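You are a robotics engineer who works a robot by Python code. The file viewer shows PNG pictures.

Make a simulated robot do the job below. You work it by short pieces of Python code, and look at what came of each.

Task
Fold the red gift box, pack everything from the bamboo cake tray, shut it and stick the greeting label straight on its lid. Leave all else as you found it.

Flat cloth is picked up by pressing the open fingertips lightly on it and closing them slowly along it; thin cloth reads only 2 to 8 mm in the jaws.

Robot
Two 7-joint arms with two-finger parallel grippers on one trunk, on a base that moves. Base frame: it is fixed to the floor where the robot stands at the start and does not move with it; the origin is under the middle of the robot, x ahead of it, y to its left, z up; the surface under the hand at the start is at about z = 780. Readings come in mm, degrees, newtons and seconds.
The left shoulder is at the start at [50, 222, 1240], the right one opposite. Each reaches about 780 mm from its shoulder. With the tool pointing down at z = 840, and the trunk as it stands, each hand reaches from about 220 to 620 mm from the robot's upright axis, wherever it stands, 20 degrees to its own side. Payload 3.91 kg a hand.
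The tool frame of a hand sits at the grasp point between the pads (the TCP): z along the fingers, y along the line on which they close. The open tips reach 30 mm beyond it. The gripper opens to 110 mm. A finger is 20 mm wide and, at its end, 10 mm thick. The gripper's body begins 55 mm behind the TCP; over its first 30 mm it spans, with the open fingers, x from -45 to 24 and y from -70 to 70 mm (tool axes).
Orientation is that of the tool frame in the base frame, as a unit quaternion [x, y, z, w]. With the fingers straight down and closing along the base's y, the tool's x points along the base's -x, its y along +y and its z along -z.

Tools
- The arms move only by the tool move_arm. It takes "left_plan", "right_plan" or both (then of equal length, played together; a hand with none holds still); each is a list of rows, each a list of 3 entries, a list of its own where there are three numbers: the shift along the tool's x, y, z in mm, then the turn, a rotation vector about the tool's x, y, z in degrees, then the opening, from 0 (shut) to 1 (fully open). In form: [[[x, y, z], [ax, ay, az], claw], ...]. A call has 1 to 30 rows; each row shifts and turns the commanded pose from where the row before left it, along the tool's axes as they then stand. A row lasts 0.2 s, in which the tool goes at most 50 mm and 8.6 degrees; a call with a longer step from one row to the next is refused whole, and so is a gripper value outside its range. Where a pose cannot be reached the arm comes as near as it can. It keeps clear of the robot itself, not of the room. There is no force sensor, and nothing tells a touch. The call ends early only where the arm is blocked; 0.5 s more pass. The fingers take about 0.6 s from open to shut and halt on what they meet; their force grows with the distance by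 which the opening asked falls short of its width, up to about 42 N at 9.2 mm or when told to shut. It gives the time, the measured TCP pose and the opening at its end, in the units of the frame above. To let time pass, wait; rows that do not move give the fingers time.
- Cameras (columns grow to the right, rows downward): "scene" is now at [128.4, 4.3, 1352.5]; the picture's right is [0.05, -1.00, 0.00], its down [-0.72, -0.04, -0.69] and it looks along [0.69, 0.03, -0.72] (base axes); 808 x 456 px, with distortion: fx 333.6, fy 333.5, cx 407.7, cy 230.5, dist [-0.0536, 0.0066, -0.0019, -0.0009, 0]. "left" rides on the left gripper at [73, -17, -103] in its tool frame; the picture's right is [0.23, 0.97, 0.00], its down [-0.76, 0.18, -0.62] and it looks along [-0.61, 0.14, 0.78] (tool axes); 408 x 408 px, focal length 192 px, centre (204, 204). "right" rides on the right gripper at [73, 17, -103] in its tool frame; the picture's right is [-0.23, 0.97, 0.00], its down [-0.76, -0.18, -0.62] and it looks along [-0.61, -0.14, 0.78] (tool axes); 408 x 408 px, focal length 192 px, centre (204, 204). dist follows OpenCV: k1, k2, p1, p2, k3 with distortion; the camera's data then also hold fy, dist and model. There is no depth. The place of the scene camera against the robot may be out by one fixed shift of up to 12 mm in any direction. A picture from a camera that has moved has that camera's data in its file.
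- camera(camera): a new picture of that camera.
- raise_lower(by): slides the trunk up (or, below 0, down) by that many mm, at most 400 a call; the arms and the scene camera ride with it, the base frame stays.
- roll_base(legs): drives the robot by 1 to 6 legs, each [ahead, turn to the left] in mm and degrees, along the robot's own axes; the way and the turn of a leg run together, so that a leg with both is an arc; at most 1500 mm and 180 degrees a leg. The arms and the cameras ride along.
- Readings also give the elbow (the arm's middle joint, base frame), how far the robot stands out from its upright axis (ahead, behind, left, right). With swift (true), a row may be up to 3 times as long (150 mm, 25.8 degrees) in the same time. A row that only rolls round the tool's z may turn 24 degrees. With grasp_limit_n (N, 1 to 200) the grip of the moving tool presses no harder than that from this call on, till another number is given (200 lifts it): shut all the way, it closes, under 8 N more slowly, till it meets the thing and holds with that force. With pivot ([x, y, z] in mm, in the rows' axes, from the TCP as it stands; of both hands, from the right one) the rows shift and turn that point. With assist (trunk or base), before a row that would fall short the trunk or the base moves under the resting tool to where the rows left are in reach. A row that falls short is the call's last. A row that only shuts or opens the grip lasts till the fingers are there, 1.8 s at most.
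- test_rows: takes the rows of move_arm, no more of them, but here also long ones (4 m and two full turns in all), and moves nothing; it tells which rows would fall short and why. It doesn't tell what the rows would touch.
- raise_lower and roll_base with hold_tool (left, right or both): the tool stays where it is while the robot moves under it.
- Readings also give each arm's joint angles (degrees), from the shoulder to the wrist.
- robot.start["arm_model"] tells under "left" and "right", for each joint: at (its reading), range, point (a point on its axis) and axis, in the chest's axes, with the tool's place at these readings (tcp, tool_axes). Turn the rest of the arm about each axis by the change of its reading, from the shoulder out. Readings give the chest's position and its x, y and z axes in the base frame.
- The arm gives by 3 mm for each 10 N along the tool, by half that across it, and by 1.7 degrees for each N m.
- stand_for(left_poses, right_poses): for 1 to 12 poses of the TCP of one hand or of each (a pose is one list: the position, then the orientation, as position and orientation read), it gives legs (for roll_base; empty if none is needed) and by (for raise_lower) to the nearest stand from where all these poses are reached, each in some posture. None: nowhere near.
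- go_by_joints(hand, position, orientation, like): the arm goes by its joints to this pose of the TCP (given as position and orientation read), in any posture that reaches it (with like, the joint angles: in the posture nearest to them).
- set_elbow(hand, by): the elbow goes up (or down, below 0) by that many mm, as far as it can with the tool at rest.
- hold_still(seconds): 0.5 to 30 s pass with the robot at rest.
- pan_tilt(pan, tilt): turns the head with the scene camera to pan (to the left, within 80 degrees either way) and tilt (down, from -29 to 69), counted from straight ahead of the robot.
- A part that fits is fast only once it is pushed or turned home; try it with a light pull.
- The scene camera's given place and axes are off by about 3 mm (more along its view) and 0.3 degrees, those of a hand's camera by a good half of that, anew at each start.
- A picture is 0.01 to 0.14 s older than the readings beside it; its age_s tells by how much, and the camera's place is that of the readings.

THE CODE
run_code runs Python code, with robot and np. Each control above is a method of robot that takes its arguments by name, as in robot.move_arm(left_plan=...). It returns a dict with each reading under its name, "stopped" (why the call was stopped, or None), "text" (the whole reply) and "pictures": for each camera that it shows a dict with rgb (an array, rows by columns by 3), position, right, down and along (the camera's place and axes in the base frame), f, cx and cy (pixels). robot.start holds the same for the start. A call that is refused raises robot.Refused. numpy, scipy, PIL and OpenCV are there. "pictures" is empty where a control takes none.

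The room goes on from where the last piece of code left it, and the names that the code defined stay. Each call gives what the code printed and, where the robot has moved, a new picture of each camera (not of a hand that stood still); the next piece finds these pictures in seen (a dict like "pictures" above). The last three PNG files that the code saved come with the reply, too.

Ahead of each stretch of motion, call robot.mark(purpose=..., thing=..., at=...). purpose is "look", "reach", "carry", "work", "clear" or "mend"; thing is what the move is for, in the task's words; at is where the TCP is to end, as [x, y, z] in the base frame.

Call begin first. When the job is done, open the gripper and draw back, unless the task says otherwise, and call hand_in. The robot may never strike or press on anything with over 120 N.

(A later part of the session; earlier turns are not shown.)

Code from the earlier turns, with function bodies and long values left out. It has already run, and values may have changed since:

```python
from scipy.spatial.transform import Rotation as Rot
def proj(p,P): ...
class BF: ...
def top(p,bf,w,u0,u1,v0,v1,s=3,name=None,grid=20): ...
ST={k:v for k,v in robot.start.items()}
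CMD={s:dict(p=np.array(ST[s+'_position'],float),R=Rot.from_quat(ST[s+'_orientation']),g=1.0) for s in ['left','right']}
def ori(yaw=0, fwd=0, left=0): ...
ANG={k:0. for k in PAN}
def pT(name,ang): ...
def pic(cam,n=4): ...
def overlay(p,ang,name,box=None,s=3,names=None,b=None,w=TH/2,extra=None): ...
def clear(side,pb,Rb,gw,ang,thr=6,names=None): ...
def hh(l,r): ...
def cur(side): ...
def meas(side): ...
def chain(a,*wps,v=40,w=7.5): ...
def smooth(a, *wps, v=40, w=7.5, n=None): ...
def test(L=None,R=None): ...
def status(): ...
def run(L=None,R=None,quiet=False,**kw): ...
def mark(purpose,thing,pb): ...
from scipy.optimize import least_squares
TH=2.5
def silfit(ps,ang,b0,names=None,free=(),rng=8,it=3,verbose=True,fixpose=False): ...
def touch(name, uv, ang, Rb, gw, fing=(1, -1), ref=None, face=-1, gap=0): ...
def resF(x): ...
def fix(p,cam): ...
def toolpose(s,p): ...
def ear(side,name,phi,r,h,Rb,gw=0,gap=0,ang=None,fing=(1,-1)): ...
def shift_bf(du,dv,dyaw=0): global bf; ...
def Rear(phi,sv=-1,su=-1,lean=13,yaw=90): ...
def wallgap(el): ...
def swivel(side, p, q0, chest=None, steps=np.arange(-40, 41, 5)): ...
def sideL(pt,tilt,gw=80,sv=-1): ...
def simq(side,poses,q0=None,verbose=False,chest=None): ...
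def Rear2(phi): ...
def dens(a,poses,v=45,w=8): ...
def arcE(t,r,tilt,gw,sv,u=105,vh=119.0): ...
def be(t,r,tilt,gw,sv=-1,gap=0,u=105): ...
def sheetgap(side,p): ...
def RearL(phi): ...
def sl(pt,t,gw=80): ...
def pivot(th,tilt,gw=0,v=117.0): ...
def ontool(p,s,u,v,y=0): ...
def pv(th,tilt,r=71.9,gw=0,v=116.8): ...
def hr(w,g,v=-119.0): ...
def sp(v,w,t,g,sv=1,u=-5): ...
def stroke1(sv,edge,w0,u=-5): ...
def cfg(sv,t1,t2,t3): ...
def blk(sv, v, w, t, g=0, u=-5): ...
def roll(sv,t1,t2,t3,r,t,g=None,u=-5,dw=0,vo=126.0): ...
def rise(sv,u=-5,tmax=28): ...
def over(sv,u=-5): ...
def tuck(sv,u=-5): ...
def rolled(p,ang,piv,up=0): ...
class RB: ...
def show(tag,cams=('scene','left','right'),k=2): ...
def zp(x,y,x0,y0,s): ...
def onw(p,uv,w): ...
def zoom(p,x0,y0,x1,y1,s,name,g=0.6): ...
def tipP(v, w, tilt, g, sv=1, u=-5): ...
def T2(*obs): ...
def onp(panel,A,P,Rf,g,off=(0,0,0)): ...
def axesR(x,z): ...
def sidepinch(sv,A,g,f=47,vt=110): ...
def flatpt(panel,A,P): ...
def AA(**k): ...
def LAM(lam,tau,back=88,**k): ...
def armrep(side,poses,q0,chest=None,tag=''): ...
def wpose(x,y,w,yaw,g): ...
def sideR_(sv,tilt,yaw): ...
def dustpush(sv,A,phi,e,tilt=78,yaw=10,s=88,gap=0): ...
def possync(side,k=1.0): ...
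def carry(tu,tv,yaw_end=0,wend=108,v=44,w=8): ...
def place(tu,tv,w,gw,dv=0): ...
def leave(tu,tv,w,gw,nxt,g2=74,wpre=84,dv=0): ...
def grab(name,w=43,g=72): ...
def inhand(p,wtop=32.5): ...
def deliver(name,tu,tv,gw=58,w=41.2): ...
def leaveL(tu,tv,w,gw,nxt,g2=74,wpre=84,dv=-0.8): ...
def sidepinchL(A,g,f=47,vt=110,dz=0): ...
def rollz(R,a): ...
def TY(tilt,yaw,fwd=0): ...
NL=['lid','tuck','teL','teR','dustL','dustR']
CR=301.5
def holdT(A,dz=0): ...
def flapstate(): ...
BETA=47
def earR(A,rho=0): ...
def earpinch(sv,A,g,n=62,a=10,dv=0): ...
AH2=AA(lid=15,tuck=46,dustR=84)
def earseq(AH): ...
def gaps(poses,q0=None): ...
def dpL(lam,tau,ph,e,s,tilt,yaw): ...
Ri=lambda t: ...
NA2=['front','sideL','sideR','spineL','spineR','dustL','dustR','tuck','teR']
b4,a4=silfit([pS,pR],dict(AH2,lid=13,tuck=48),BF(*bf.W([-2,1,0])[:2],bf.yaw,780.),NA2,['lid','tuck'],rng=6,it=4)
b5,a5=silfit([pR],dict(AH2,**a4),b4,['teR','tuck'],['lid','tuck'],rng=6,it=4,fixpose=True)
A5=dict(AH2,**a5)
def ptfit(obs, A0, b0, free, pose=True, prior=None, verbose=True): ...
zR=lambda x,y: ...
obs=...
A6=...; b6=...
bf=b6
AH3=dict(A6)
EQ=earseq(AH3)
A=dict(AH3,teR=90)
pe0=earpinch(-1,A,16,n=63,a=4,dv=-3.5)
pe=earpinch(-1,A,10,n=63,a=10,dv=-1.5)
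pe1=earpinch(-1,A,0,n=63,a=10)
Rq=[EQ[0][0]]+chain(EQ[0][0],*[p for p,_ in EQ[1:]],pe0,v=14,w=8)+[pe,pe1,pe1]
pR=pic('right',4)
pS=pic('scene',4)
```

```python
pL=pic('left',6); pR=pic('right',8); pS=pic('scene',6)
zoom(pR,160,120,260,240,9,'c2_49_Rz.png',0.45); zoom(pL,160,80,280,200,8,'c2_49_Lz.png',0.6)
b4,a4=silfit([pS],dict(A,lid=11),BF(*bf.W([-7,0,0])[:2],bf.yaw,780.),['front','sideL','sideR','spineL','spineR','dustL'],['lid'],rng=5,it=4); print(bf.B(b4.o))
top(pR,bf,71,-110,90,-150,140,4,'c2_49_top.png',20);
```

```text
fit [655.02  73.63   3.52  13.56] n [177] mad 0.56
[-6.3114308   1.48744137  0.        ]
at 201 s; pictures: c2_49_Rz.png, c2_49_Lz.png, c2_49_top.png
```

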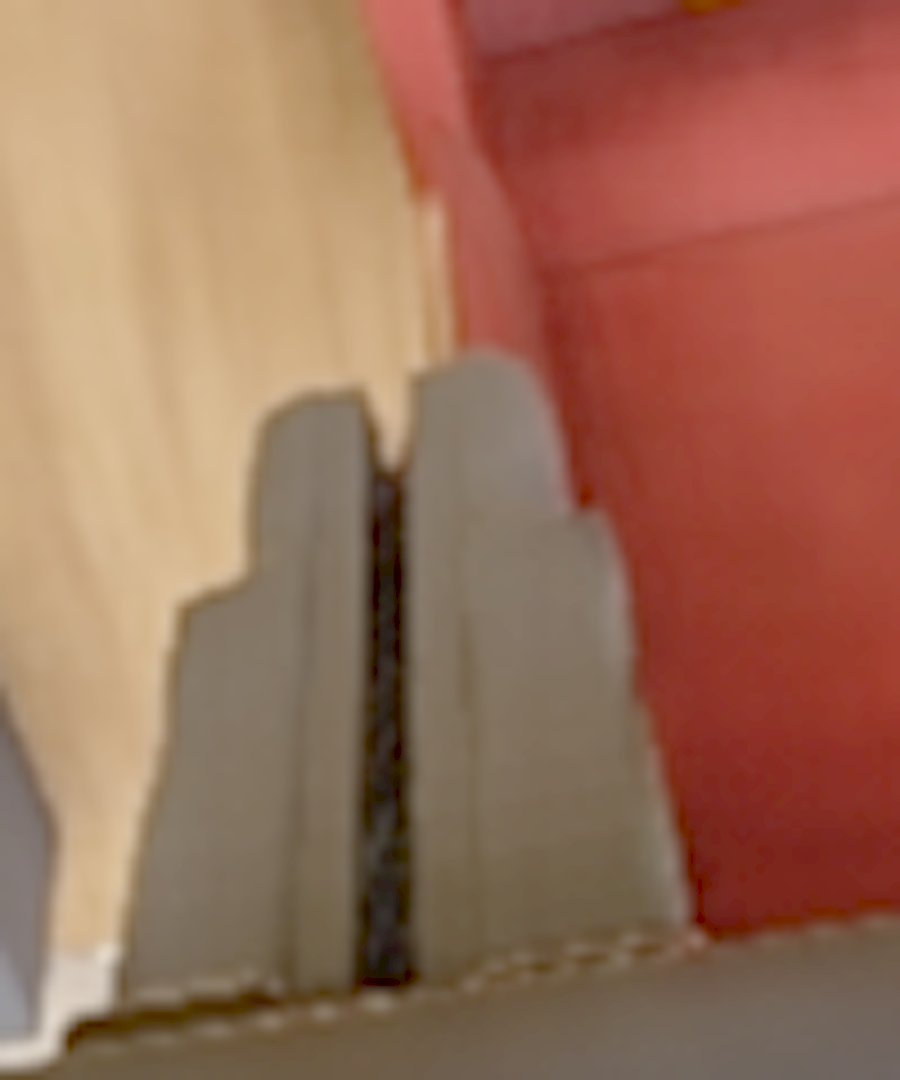

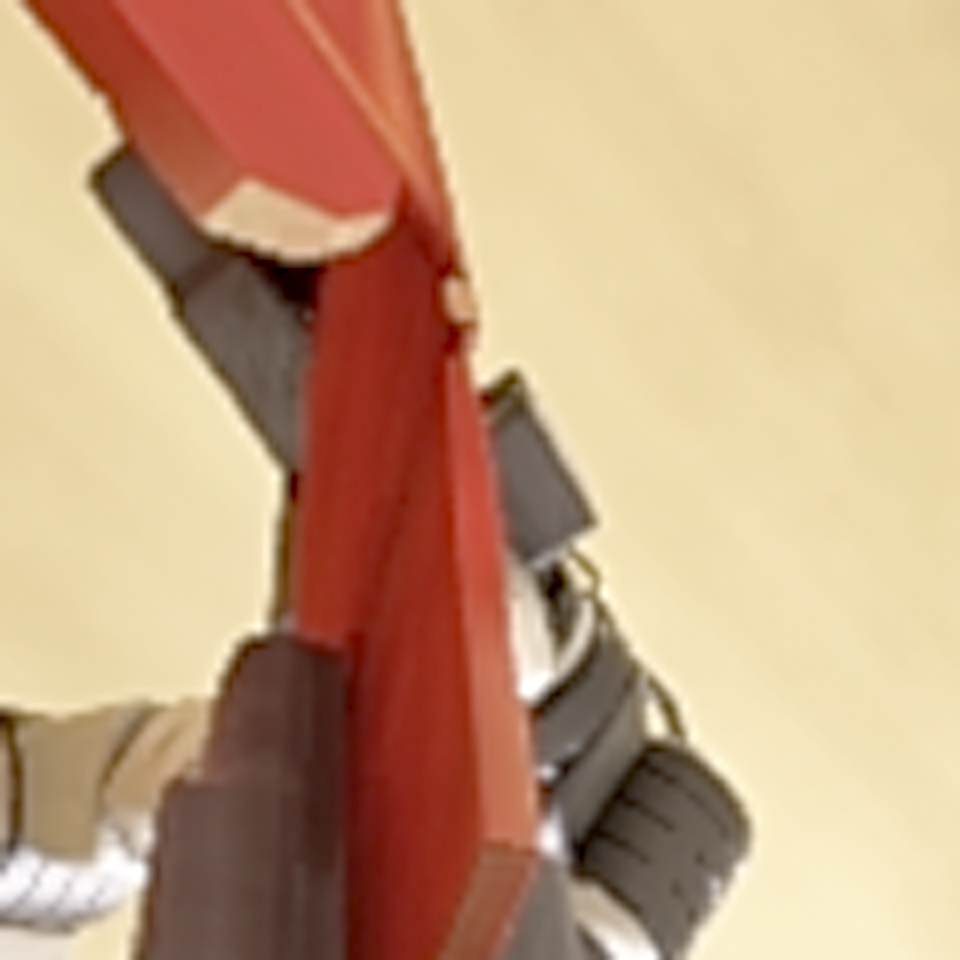

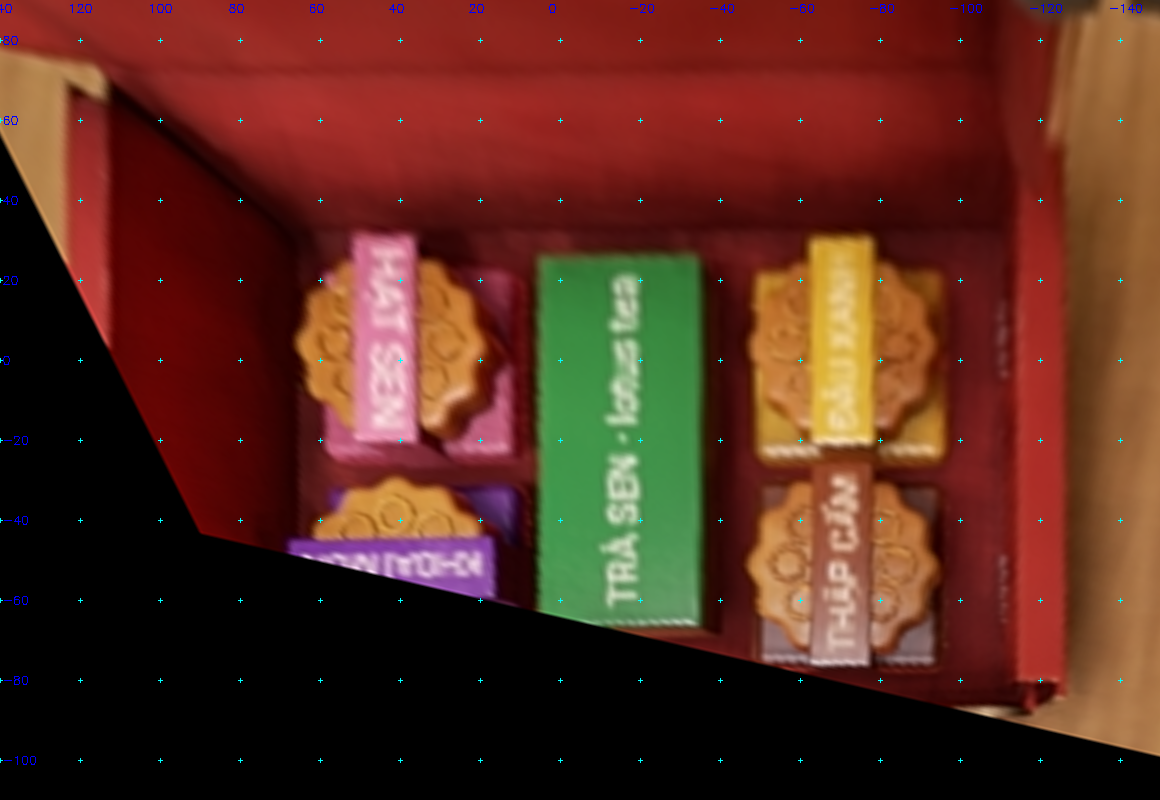

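```python
shift_bf(-6.5,0.5,0.1); R0=ori(0,0,0)
ANG.update(back=88.0,dustR=83,teR=90)
lid,tau,d=flapstate(); print(lid,tau,d)
AN=AA(lid=lid,tuck=tau)
Rp_,t_=pT('tuck',AN); m=meas('right'); gP=Rp_.T@(m[0]-t_); gR=Rot.from_matrix(Rp_.T)*m[1]
b=np.radians(BETA); av=np.array([-np.cos(b),0,np.sin(b)]); nv=np.array([np.sin(b),0,np.cos(b)])
print('n,a(tip),v',(gP-[CR,0,TH/2])@nv,(gP-[CR,0,TH/2])@av+30,gP[1],np.degrees((gR*axesR(nv,av).inv()).as_rotvec()))
def dustpinch(A,g,phi=45,s=108,e=32,gam_=12,off=(0,0,30)):
    gm=np.radians(gam_); z=np.array([-np.sin(gm),-np.cos(gm),0])
    return onp('dustL',dict(A,dustL=phi),[145+s,109+e,TH/2],axesR([-1,0,0],z),g,off)
P45=dustpinch(AN,2.5); print(P45[0].round(),P45[1].apply([0,0,1]).round(2),P45[1].apply([0,1,0]).round(2),clear('left',*P45,dict(AN,dustL=45),15))
Rl=P45[1]; zl=Rl.apply([0,0,1]); yl=Rl.apply([0,1,0])
# open straddle: front finger (-y) just in front of the flat flap
def straddle(A,phi,g,gapf=0,e=32):
    p=touch('dustL',(145+108,109+e),dict(A,dustL=phi),Rl,g,fing=(-1,),face=+1,gap=gapf); return p
for phi,g,gf in [(0,44,7),(0,26,0),(15,19,0),(30,11,0)]:
    p=straddle(AN,phi,g,gf); print(phi,g,p[0].round(),clear('left',*p,dict(AN,dustL=phi),15))
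def pushL(A,phi,g,e=33): return touch('dustL',(145+108,109+e),dict(A,dustL=phi),Rl,g,fing=(1,))
for lam,tau_,phi,g in [(None,0,60,22),(None,0,76,34),(None,0,92,42),(70,41,92,42),(60,35,92,42),(50,28,92,42),(44,24,92,42)]:
    A=AN if lam is None else LAM(lam,tau_,89.5); p=pushL(A,phi,g); print(lam,phi,p[0].round(),clear('left',*p,dict(A,dustL=phi),15))
```

```text
7.636310485660829 52.31706603323124 158.16439313836585
n,a(tip),v 60.256181268829025 7.492632389905278 -120.69598433737322 [-0.10203934  0.15877303  0.10667377]
[ 25. 152. 179.] [ 0.71 -0.69 -0.14] [0.7  0.71 0.07] [('dustL', 'f+1', 0.0), ('dustL', 'F+1', 0.0), ('dustL', 'f-1', -0.0), ('dustL', 'F-1', -0.0)]
0 44 [ 54. 178. 174.] [('dustL', 'f-1', 7.1)]
0 26 [ 55. 172. 174.] [('dustL', 'f+1', 3.8), ('dustL', 'F+1', 10.1), ('dustL', 'f-1', 0.6)]
15 19 [ 44. 167. 175.] [('dustL', 'f+1', 2.1), ('dustL', 'F+1', 4.6), ('dustL', 'f-1', 0.6), ('dustL', 'F-1', 14.7)]
30 11 [ 35. 160. 176.] [('dustL', 'f+1', 0.6), ('dustL', 'F+1', 0.6), ('dustL', 'f-1', 0.2), ('dustL', 'F-1', 7.7)]
None 60 [ 13. 140. 174.] [('dustL', 'f+1', 0.1), ('dustL', 'F+1', 7.7), ('dustL', 'f-1', 11.8), ('dustL', 'F-1', 11.9)]
None 76 [  4. 128. 170.] [('dustL', 'f+1', 0.4)]
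None 92 [ -0. 116. 169.] [('dustL', 'f+1', 0.1)]
70 92 [-27. 116. 154.] [('dustL', 'f+1', 0.3)]
60 92 [-41. 117. 141.] [('dustL', 'f+1', 0.4), ('dustL', 'f-1', 15.0)]
50 92 [-54. 117. 125.] [('dustL', 'f+1', 0.5), ('dustL', 'f-1', 12.8), ('dustL', 'F-1', 13.7)]
44 92 [-59. 117. 115.] [('dustL', 'f+1', 0.5), ('dustL', 'f-1', 12.5), ('dustL', 'F-1', 13.5), ('teL', 'body', 14.5)]
at 201 s; pictures: none, as the robot has not moved
```

```python
c=cur('left'); m=meas('left')
o=((c[0]+m[0])/2,c[1],22.); w1=(o[0]+[0,42,0],c[1],24); 
S=straddle(AN,0,46,8); Spre=(S[0]-38*zl,Rl,46)
rv=(c[1].inv()*Rl).as_rotvec(); Ri=lambda t:c[1]*Rot.from_rotvec(rv*t); print(np.degrees(np.linalg.norm(rv)),Spre[0])
Lp=[o,o,w1]+smooth(w1,(np.array([18,222,240.]),Ri(0.2),30),(np.array([14,226,200.]),Ri(0.65),44),Spre,v=30,w=8.2)
for p in Lp: print(p[0].round(),clear('left',*p,AN,10),sheetgap('left',p))
follow=[pushL(LAM(l,t,89.5),92,42) for l,t in [(70,41),(60,35),(50,28),(44,24)]]
armrep('left',Lp+[S,P45,pushL(AN,92,42)]+follow,ST['left_joint angles'])
t=test(Lp+[S,P45,pushL(AN,92,42)]+follow)
if 'every row' in t and all(not clear('left',*p,AN,6) for p in Lp[3:]):
    mark('reach','red gift box: left dust flap',S[0])
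    run(L=Lp)
    pL=pic('left',4); pS=pic('scene',4)
    overlay(pL,AN,'c2_50_L.png',(40,0,368,260),4,NL+['spineL','front','sideL']);
    overlay(pS,AN,'c2_50_S.png',(220,15,540,240),4,NL+['back','front','spineL','spineR']);
```

```text
71.62231976247703 [ 26.81639082 205.3310635  179.30997093]
[ 27. 140. 247.] [('tuck', 'f+1', 8.7), ('teL', 'f+1', 8.7), ('teL', 'F+1', 8.8)] 104
[ 27. 140. 247.] [('tuck', 'f+1', 8.7), ('teL', 'f+1', 8.7), ('teL', 'F+1', 8.8)] 104
[ 27. 182. 247.] [('teL', 'f+1', 9.7)] 109
[ 21. 211. 244.] [('teL', 'f+1', 9.1)] 124
[ 18. 222. 239.] [] 135
[ 16. 224. 230.] [] 144
[ 15. 225. 219.] [] 153
[ 14. 226. 208.] [] 162
[ 14. 226. 199.] [] 155
[ 16. 222. 191.] [] 147
[ 21. 215. 185.] [] 138
[ 27. 205. 179.] [] 129
 left err 0.1 gap 104 qmin [ -2  38 -62  62 -19  -3  16] qmax [ 50  62 -34 105  22  73  31] end [ -2  38 -34 103  10   3  16] el [225. 479. 994.]
test 19 rows: every row is in reach
left meas [ 30.2 207.8 179.3] err [ 3.4  2.5 -0. ] rot [-0.3 -0.6  0.2] w 45.5 q [ 20.  58. -46.  96.  20.  12.  30.] elbow [ 293.  542. 1076.]
right meas [   0.4 -121.2  235.6] err [ 0.1 -0.2  3.2] rot [ 0.  -0.9  0.1] w 2.0 q [  64.   18.  -57.   82.   53. -100.   41.] elbow [ 422. -241. 1119.]
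clock 204.0 chest [135.0, 87.1, 1234.8]
at 204 s; pictures: scene, left, c2_50_L.png, c2_50_S.png
```

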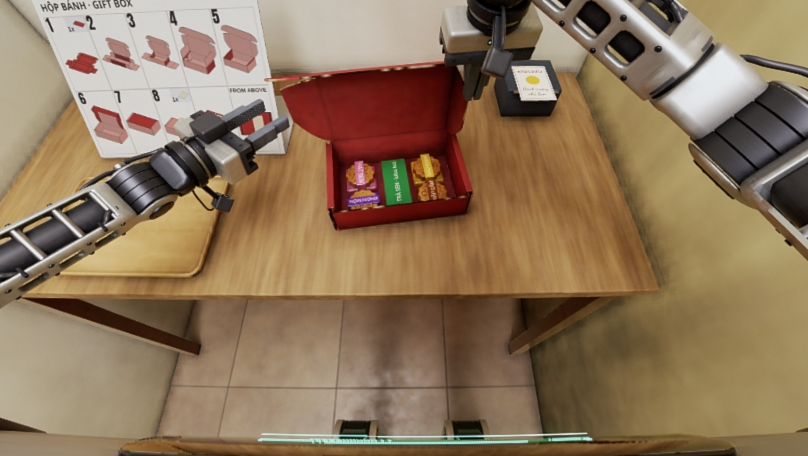

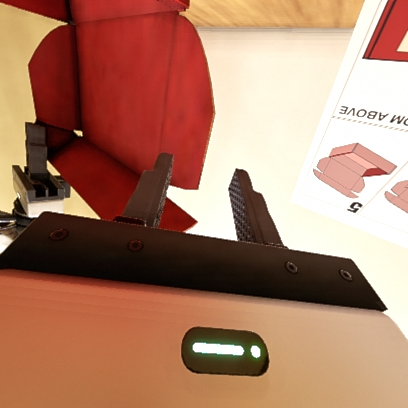

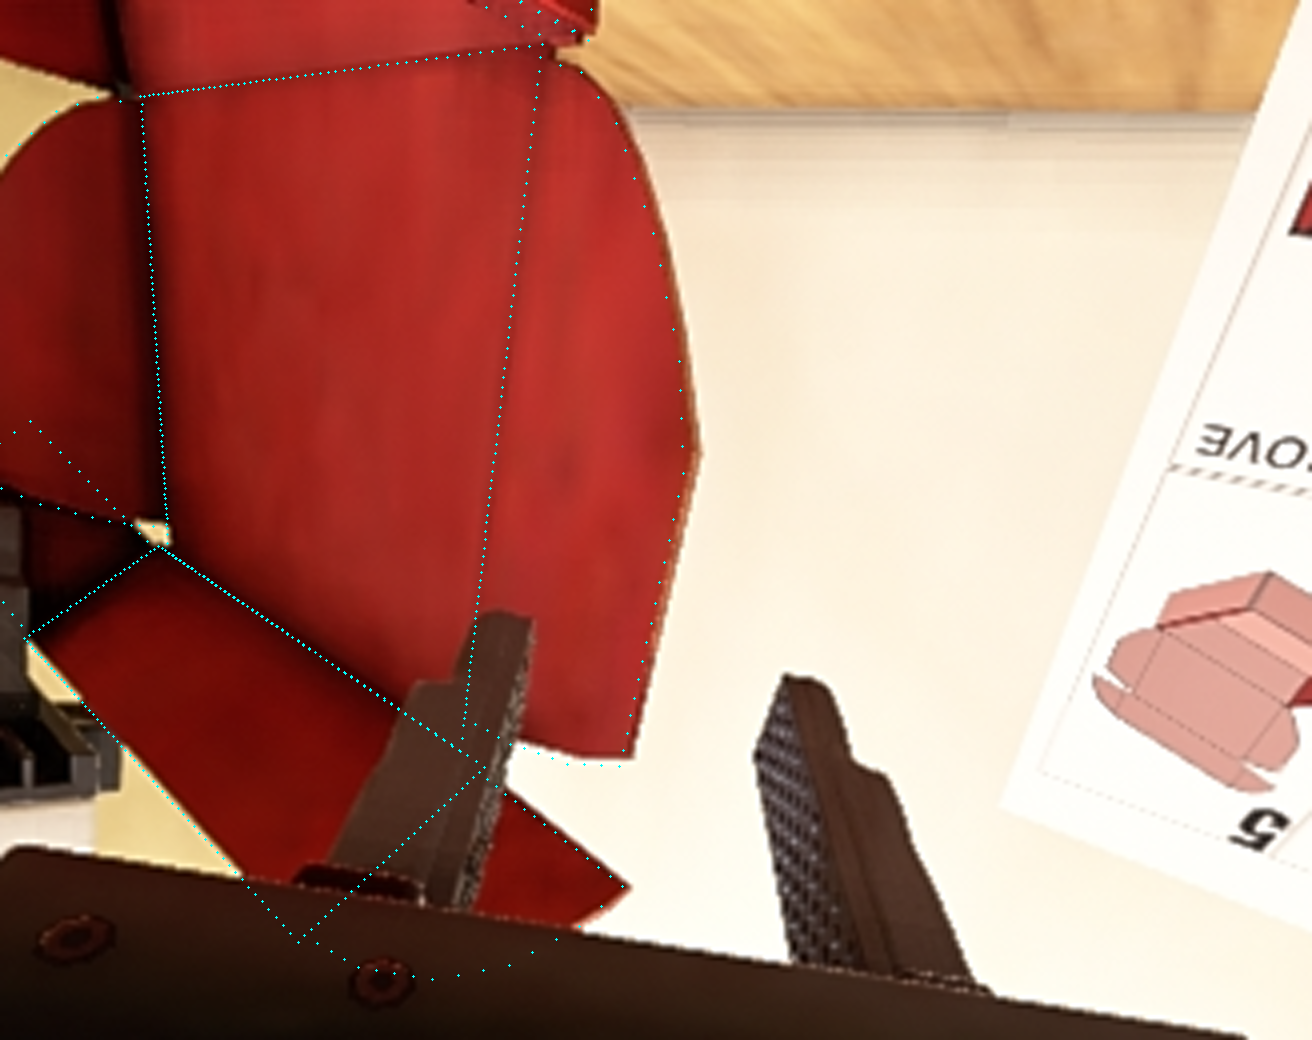

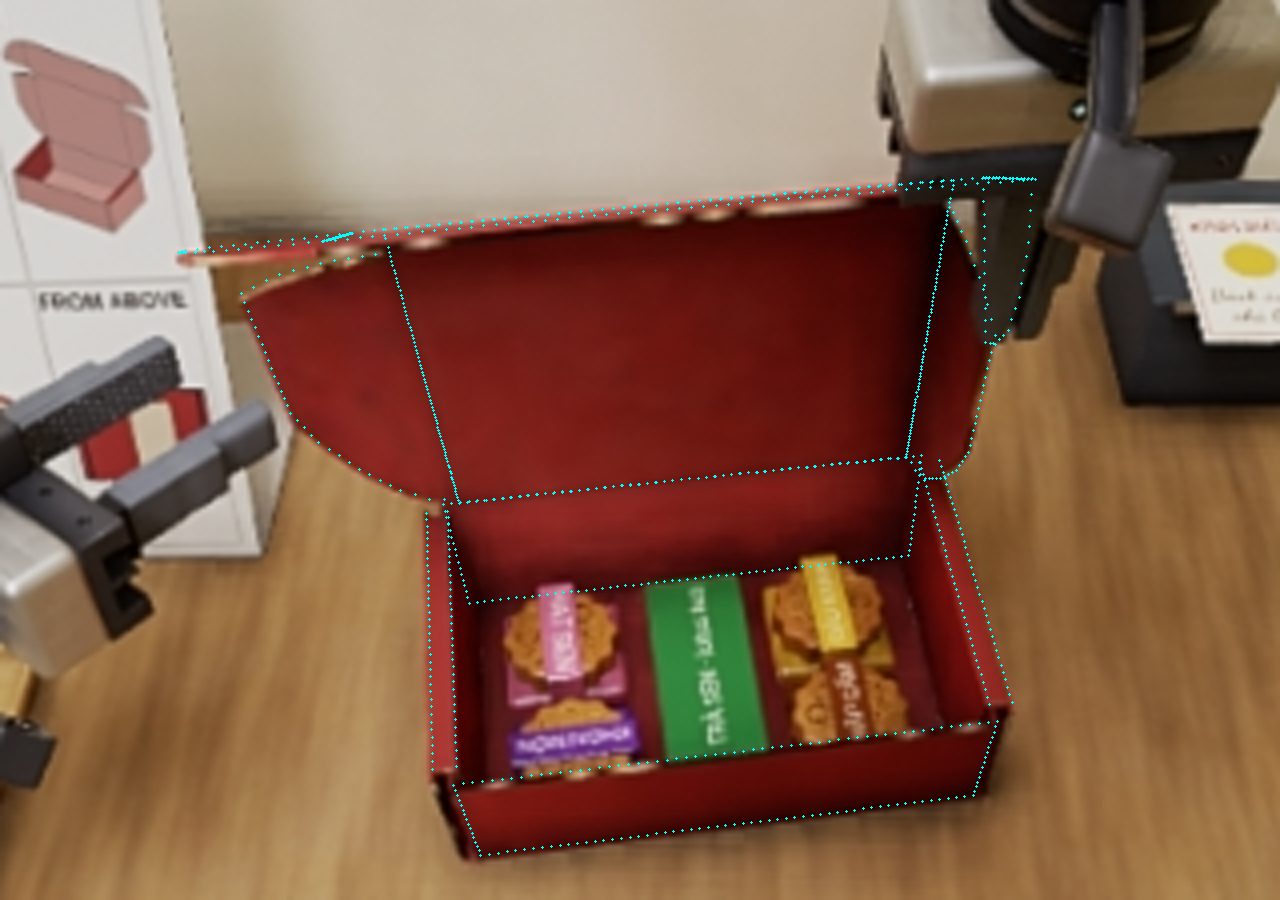

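```python
possync('left',0.85)
S=straddle(AN,0,46,8)
Lp=[((cur('left')[0]+S[0])/2,Rl,46),S,straddle(AN,0,34,2),straddle(AN,8,25,0),straddle(AN,20,18,0),straddle(AN,32,11.5,0),straddle(AN,42,6,0),straddle(AN,42,6,0)]
Lp+=[pushL(AN,45,14),pushL(AN,50,24),pushL(AN,60,32),pushL(AN,71,40),pushL(AN,82,42),pushL(AN,93,42)]
for p in Lp: print(p[0].round(1),p[2])
assert 'every row' in test(Lp)
mark('work','red gift box: fold the left dust flap',Lp[-1][0])
run(L=Lp)
pL=pic('left',4); pS=pic('scene',4); A=dict(AN,dustL=93)
overlay(pL,A,'c2_51_L.png',(40,0,368,260),4,NL+['spineL','front','sideL']);
overlay(pS,A,'c2_51_S.png',(220,15,540,240),4,NL+['back','front','spineL','spineR']);
```

```text
[ 41.7 193.2 176.7] 46
[ 53.7 179.  174. ] 46
[ 55.5 174.8 174.2] 34
[ 49.9 170.8 174.3] 25
[ 41.4 165.7 174.9] 18
[ 34.2 159.  176.2] 11.5
[ 29.6 152.3 177.7] 6
[ 29.6 152.3 177.7] 6
[ 23.1 146.3 177.6] 14
[ 17.1 141.8 176. ] 24
[  9.8 136.1 173.4] 32
[  3.3 128.5 171. ] 40
[  0.3 122.1 169.4] 42
[ -0.5 115.9 168.5] 42
test 14 rows: every row is in reach
left meas [ -0.5 115.7 169.6] err [ 0.1 -0.2  1.1] rot [-0.2 -0.9  0.5] w 41.8 q [ 12.  42. -39. 102.  14.  -3.  22.] elbow [ 281.  488. 1013.]
right meas [   1.5 -122.3  234.5] err [ 1.2 -1.3  2.1] rot [-0.1 -0.9 -0.5] w 2.0 q [  64.   19.  -57.   82.   53. -100.   41.] elbow [ 422. -238. 1120.]
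clock 207.4 chest [135.0, 86.9, 1234.8]
at 207 s; pictures: scene, left, c2_51_L.png, c2_51_S.png
```

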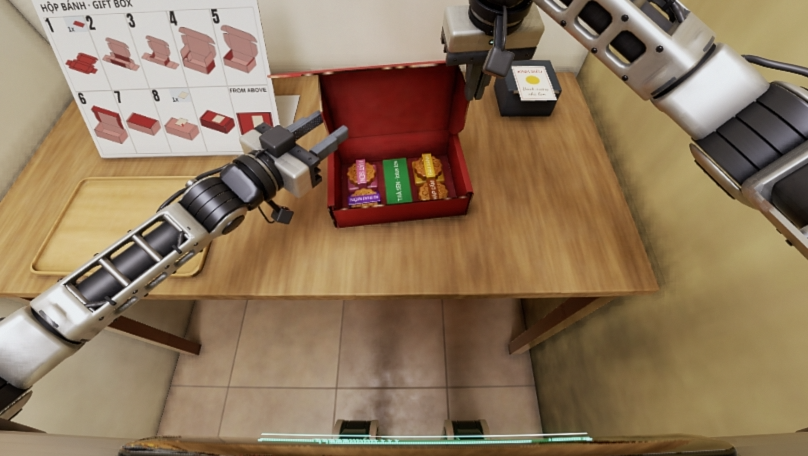

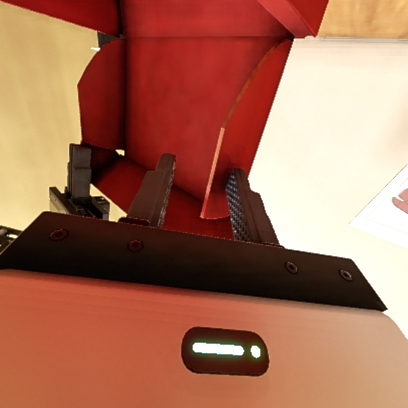

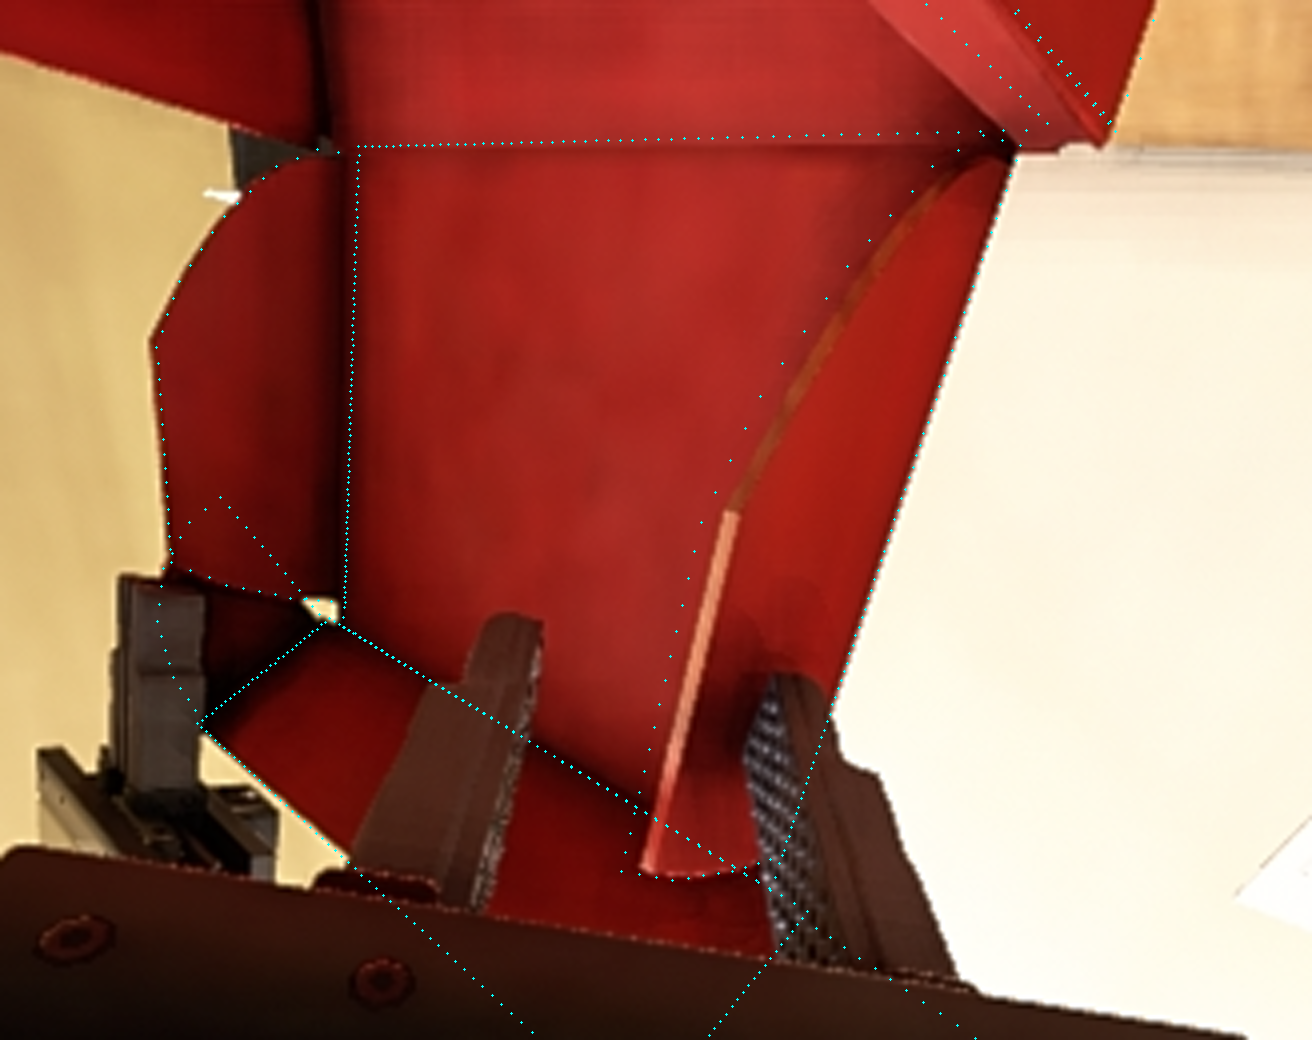

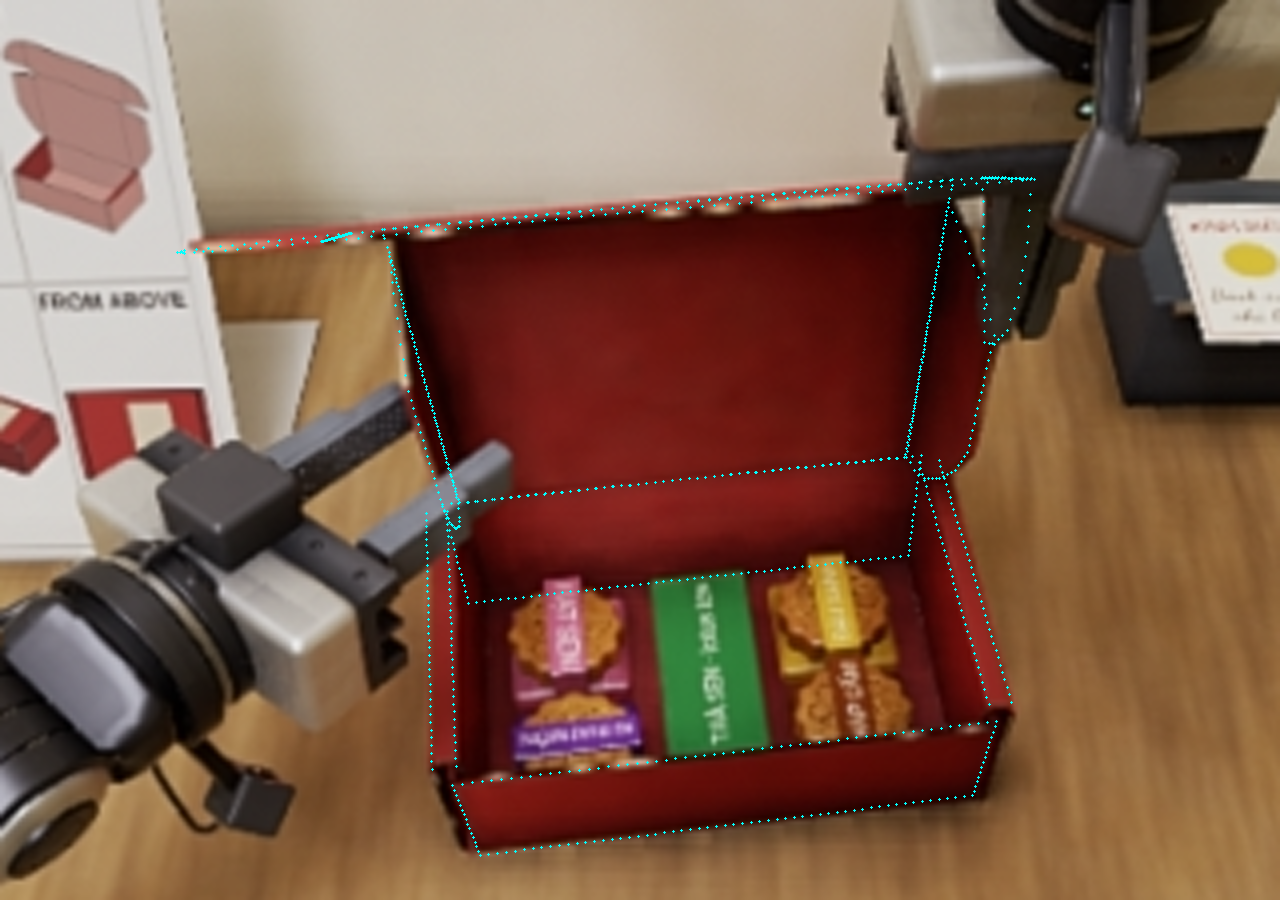

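```python
CMD['right']['p']=CMD['right']['p']+[0,0,2.0]
def holdE(A,d=(0,0,0)):
    Rp,t=pT('tuck',A); return (Rp@gP+t+np.array(d,float),Rot.from_matrix(Rp)*gR,0)
print(holdE(AN)[0],cur('right')[0])
lam0=180-AN['back']-AN['lid']; tau0=AN['tuck']
def st(lam): 
    k=(lam0-lam)/(lam0-44); return LAM(lam,tau0+(24-tau0)*k,88+2*min(1,k*2))
lams=np.linspace(lam0,56,7)[1:]
Rq=[holdE(st(l),(0,0,-0.5)) for l in lams]; Lq=[(lambda p:(p[0]+[3,-3,0],p[1],p[2]))(pushL(st(l),93,42)) for l in lams]
simq('right',Rq); assert 'every row' in test(Lq,Rq); print(min(hh(a,b)[0] for a,b in zip(Lq,Rq)))
mark('work','red gift box: lower the lid, dust flaps inside',Rq[-1][0])
run(L=Lq,R=Rq); print('gap',wallgap(np.array(ST['right_elbow'])))
pL=pic('left',4); pS=pic('scene',4); pR=pic('right',4); A=dict(st(56),dustL=91,dustR=85)
overlay(pL,A,'c2_52_L.png',(40,0,368,260),4,NL+['spineL','front','sideL']);
zoom(pR,120,0,330,230,5,'c2_52_R.png',0.7)
overlay(pS,A,'c2_52_S.png',(260,60,540,240),5,NL+['back','front','spineL','spineR']);
```

```text
[   0.56766842 -120.69598434  235.6       ] [   0.29545652 -121.00069996  234.35222663]
right wallgap [88, 78, 69, 60, 52, 45] maxerr 0.0 qmin [  52.   21.  -59.   87.   45. -100.   44.] qmax [ 62.  30. -57. 108.  53. -97.  54.] end [ 52.  30. -59. 108.  45. -97.  54.]
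test 6 rows: every row is in reach
176.9
left meas [-44.2 112.2 136.9] err [ 0.  -0.8  2.1] rot [-0.3 -1.1  0.4] w 41.9 q [  1.  38. -34. 104.   9.   1.  18.] elbow [237. 475. 996.]
right meas [ -73.9 -120.3  201.7] err [0.9 0.4 2. ] rot [-0.2 -1.  -0.8] w 1.9 q [ 52.  30. -59. 109.  44. -97.  54.] elbow [ 369. -288. 1078.]
clock 209.1 chest [134.7, 86.8, 1234.9]
gap 45.12180799999999
at 209 s; pictures: scene, right, left, c2_52_L.png, c2_52_R.png, c2_52_S.png
```

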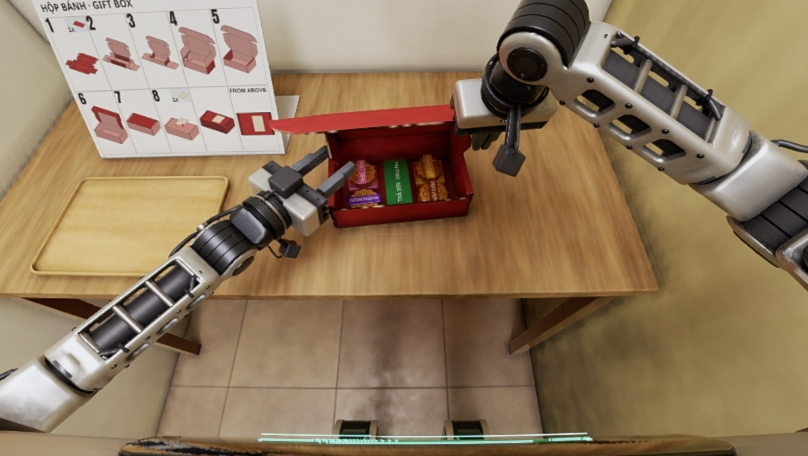

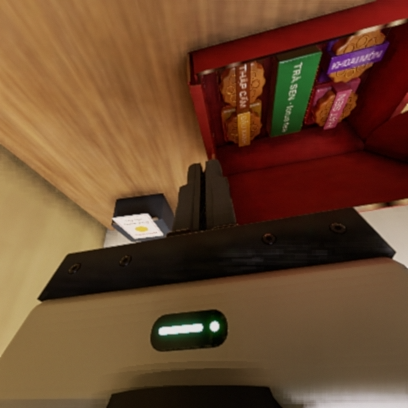

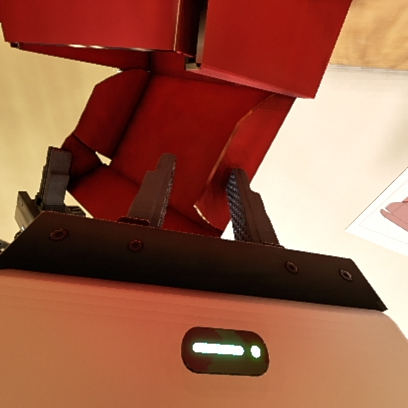

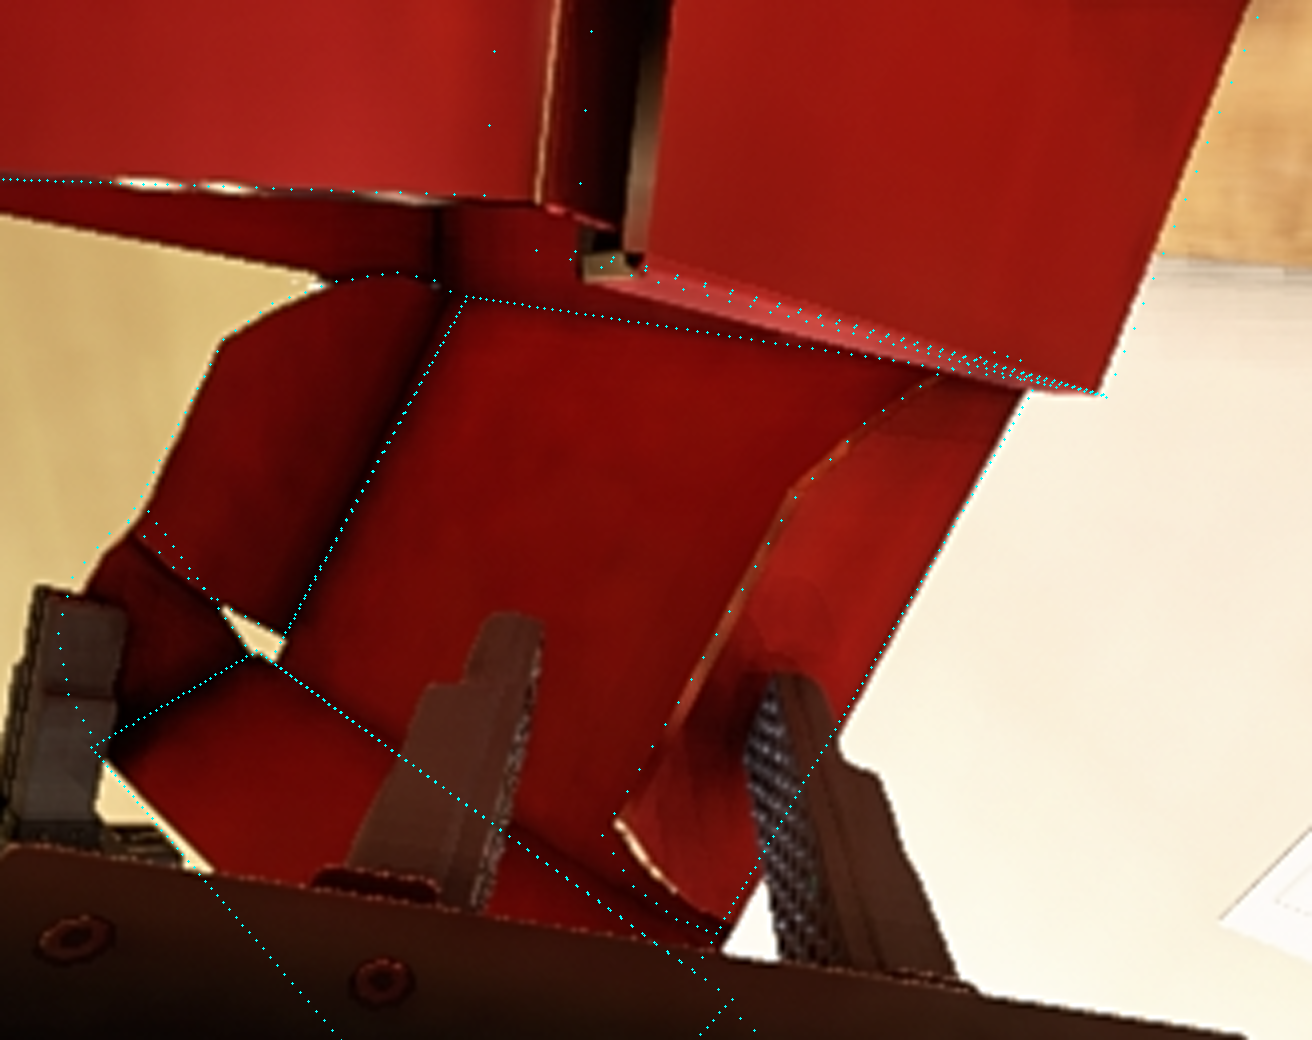

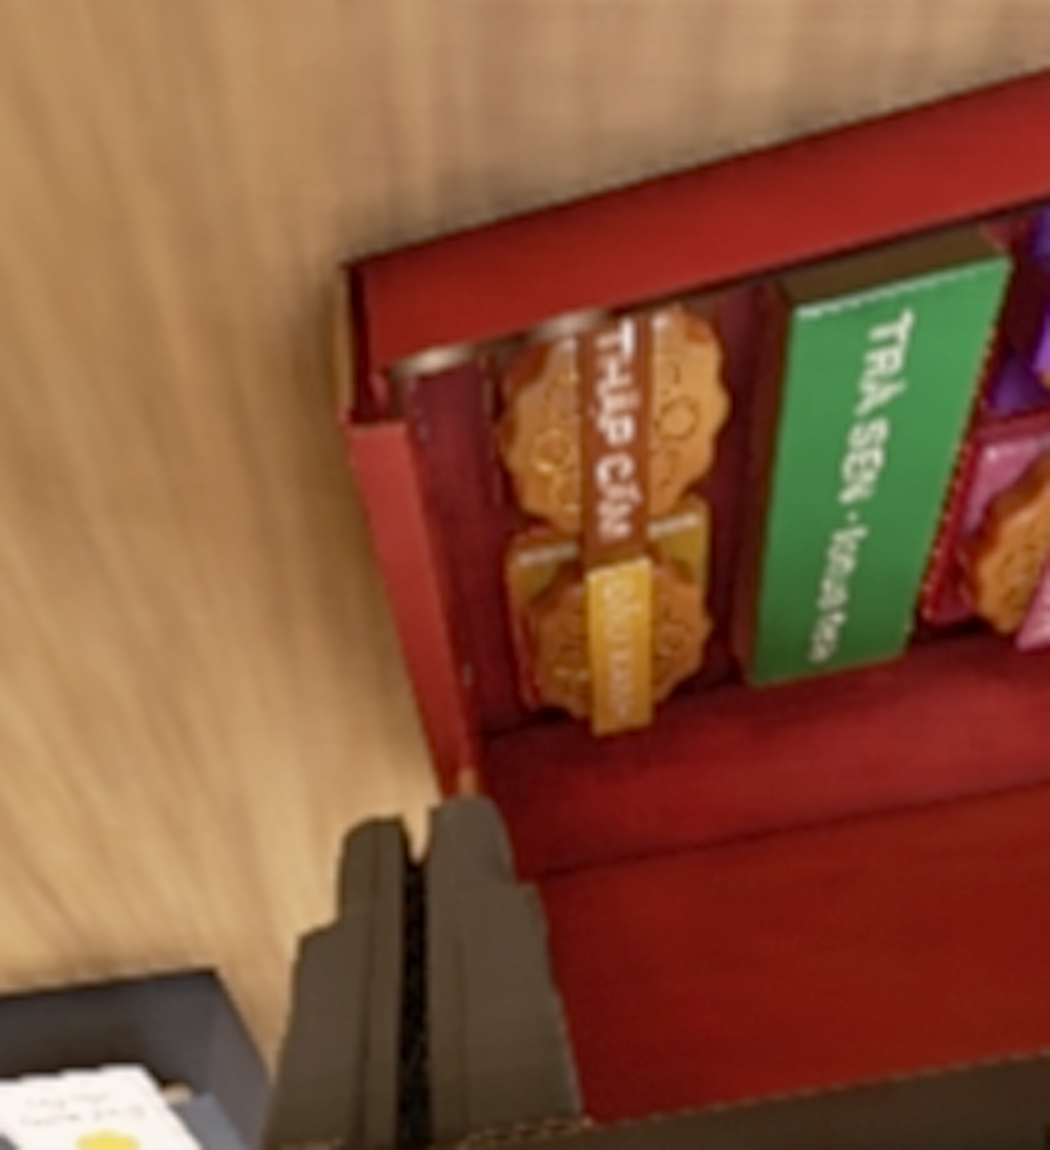

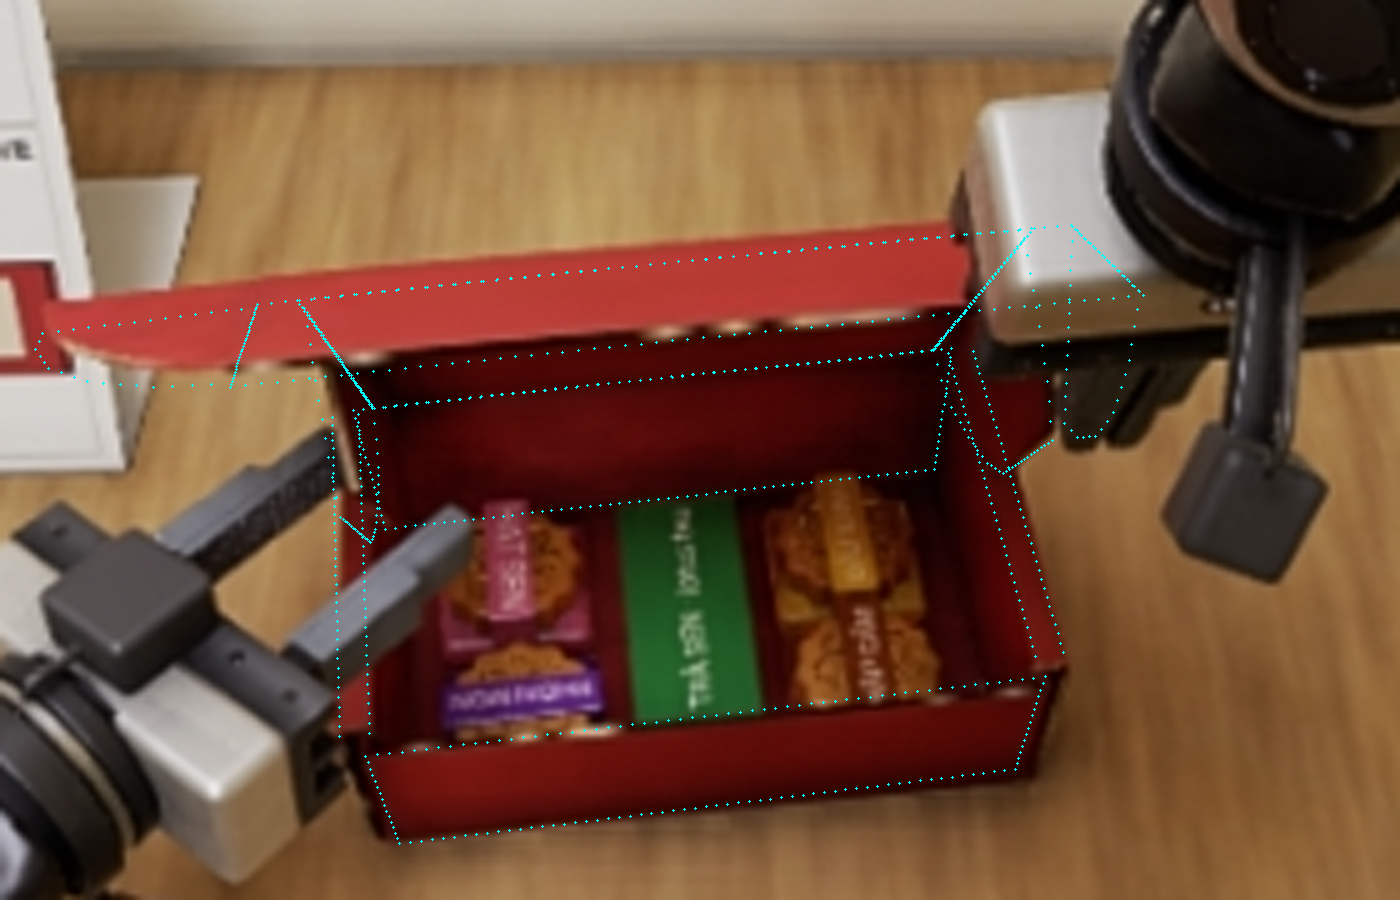

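```python
import inspect
show('c3_01'); status()
```

```text
left meas [-44.2 112.2 136.9] err [ 0.  -0.8  2.1] rot [-0.3 -1.1  0.4] w 41.9 q [  1.  38. -34. 104.   9.   1.  18.] elbow [237. 475. 996.]
right meas [ -73.9 -120.3  201.7] err [0.9 0.4 2. ] rot [-0.2 -1.  -0.8] w 1.9 q [ 52.  30. -59. 109.  44. -97.  54.] elbow [ 369. -288. 1078.]
clock 209.1 chest [134.7, 86.8, 1234.9]
at 209 s; pictures: c3_01_scene.png, c3_01_left.png, c3_01_right.png
```

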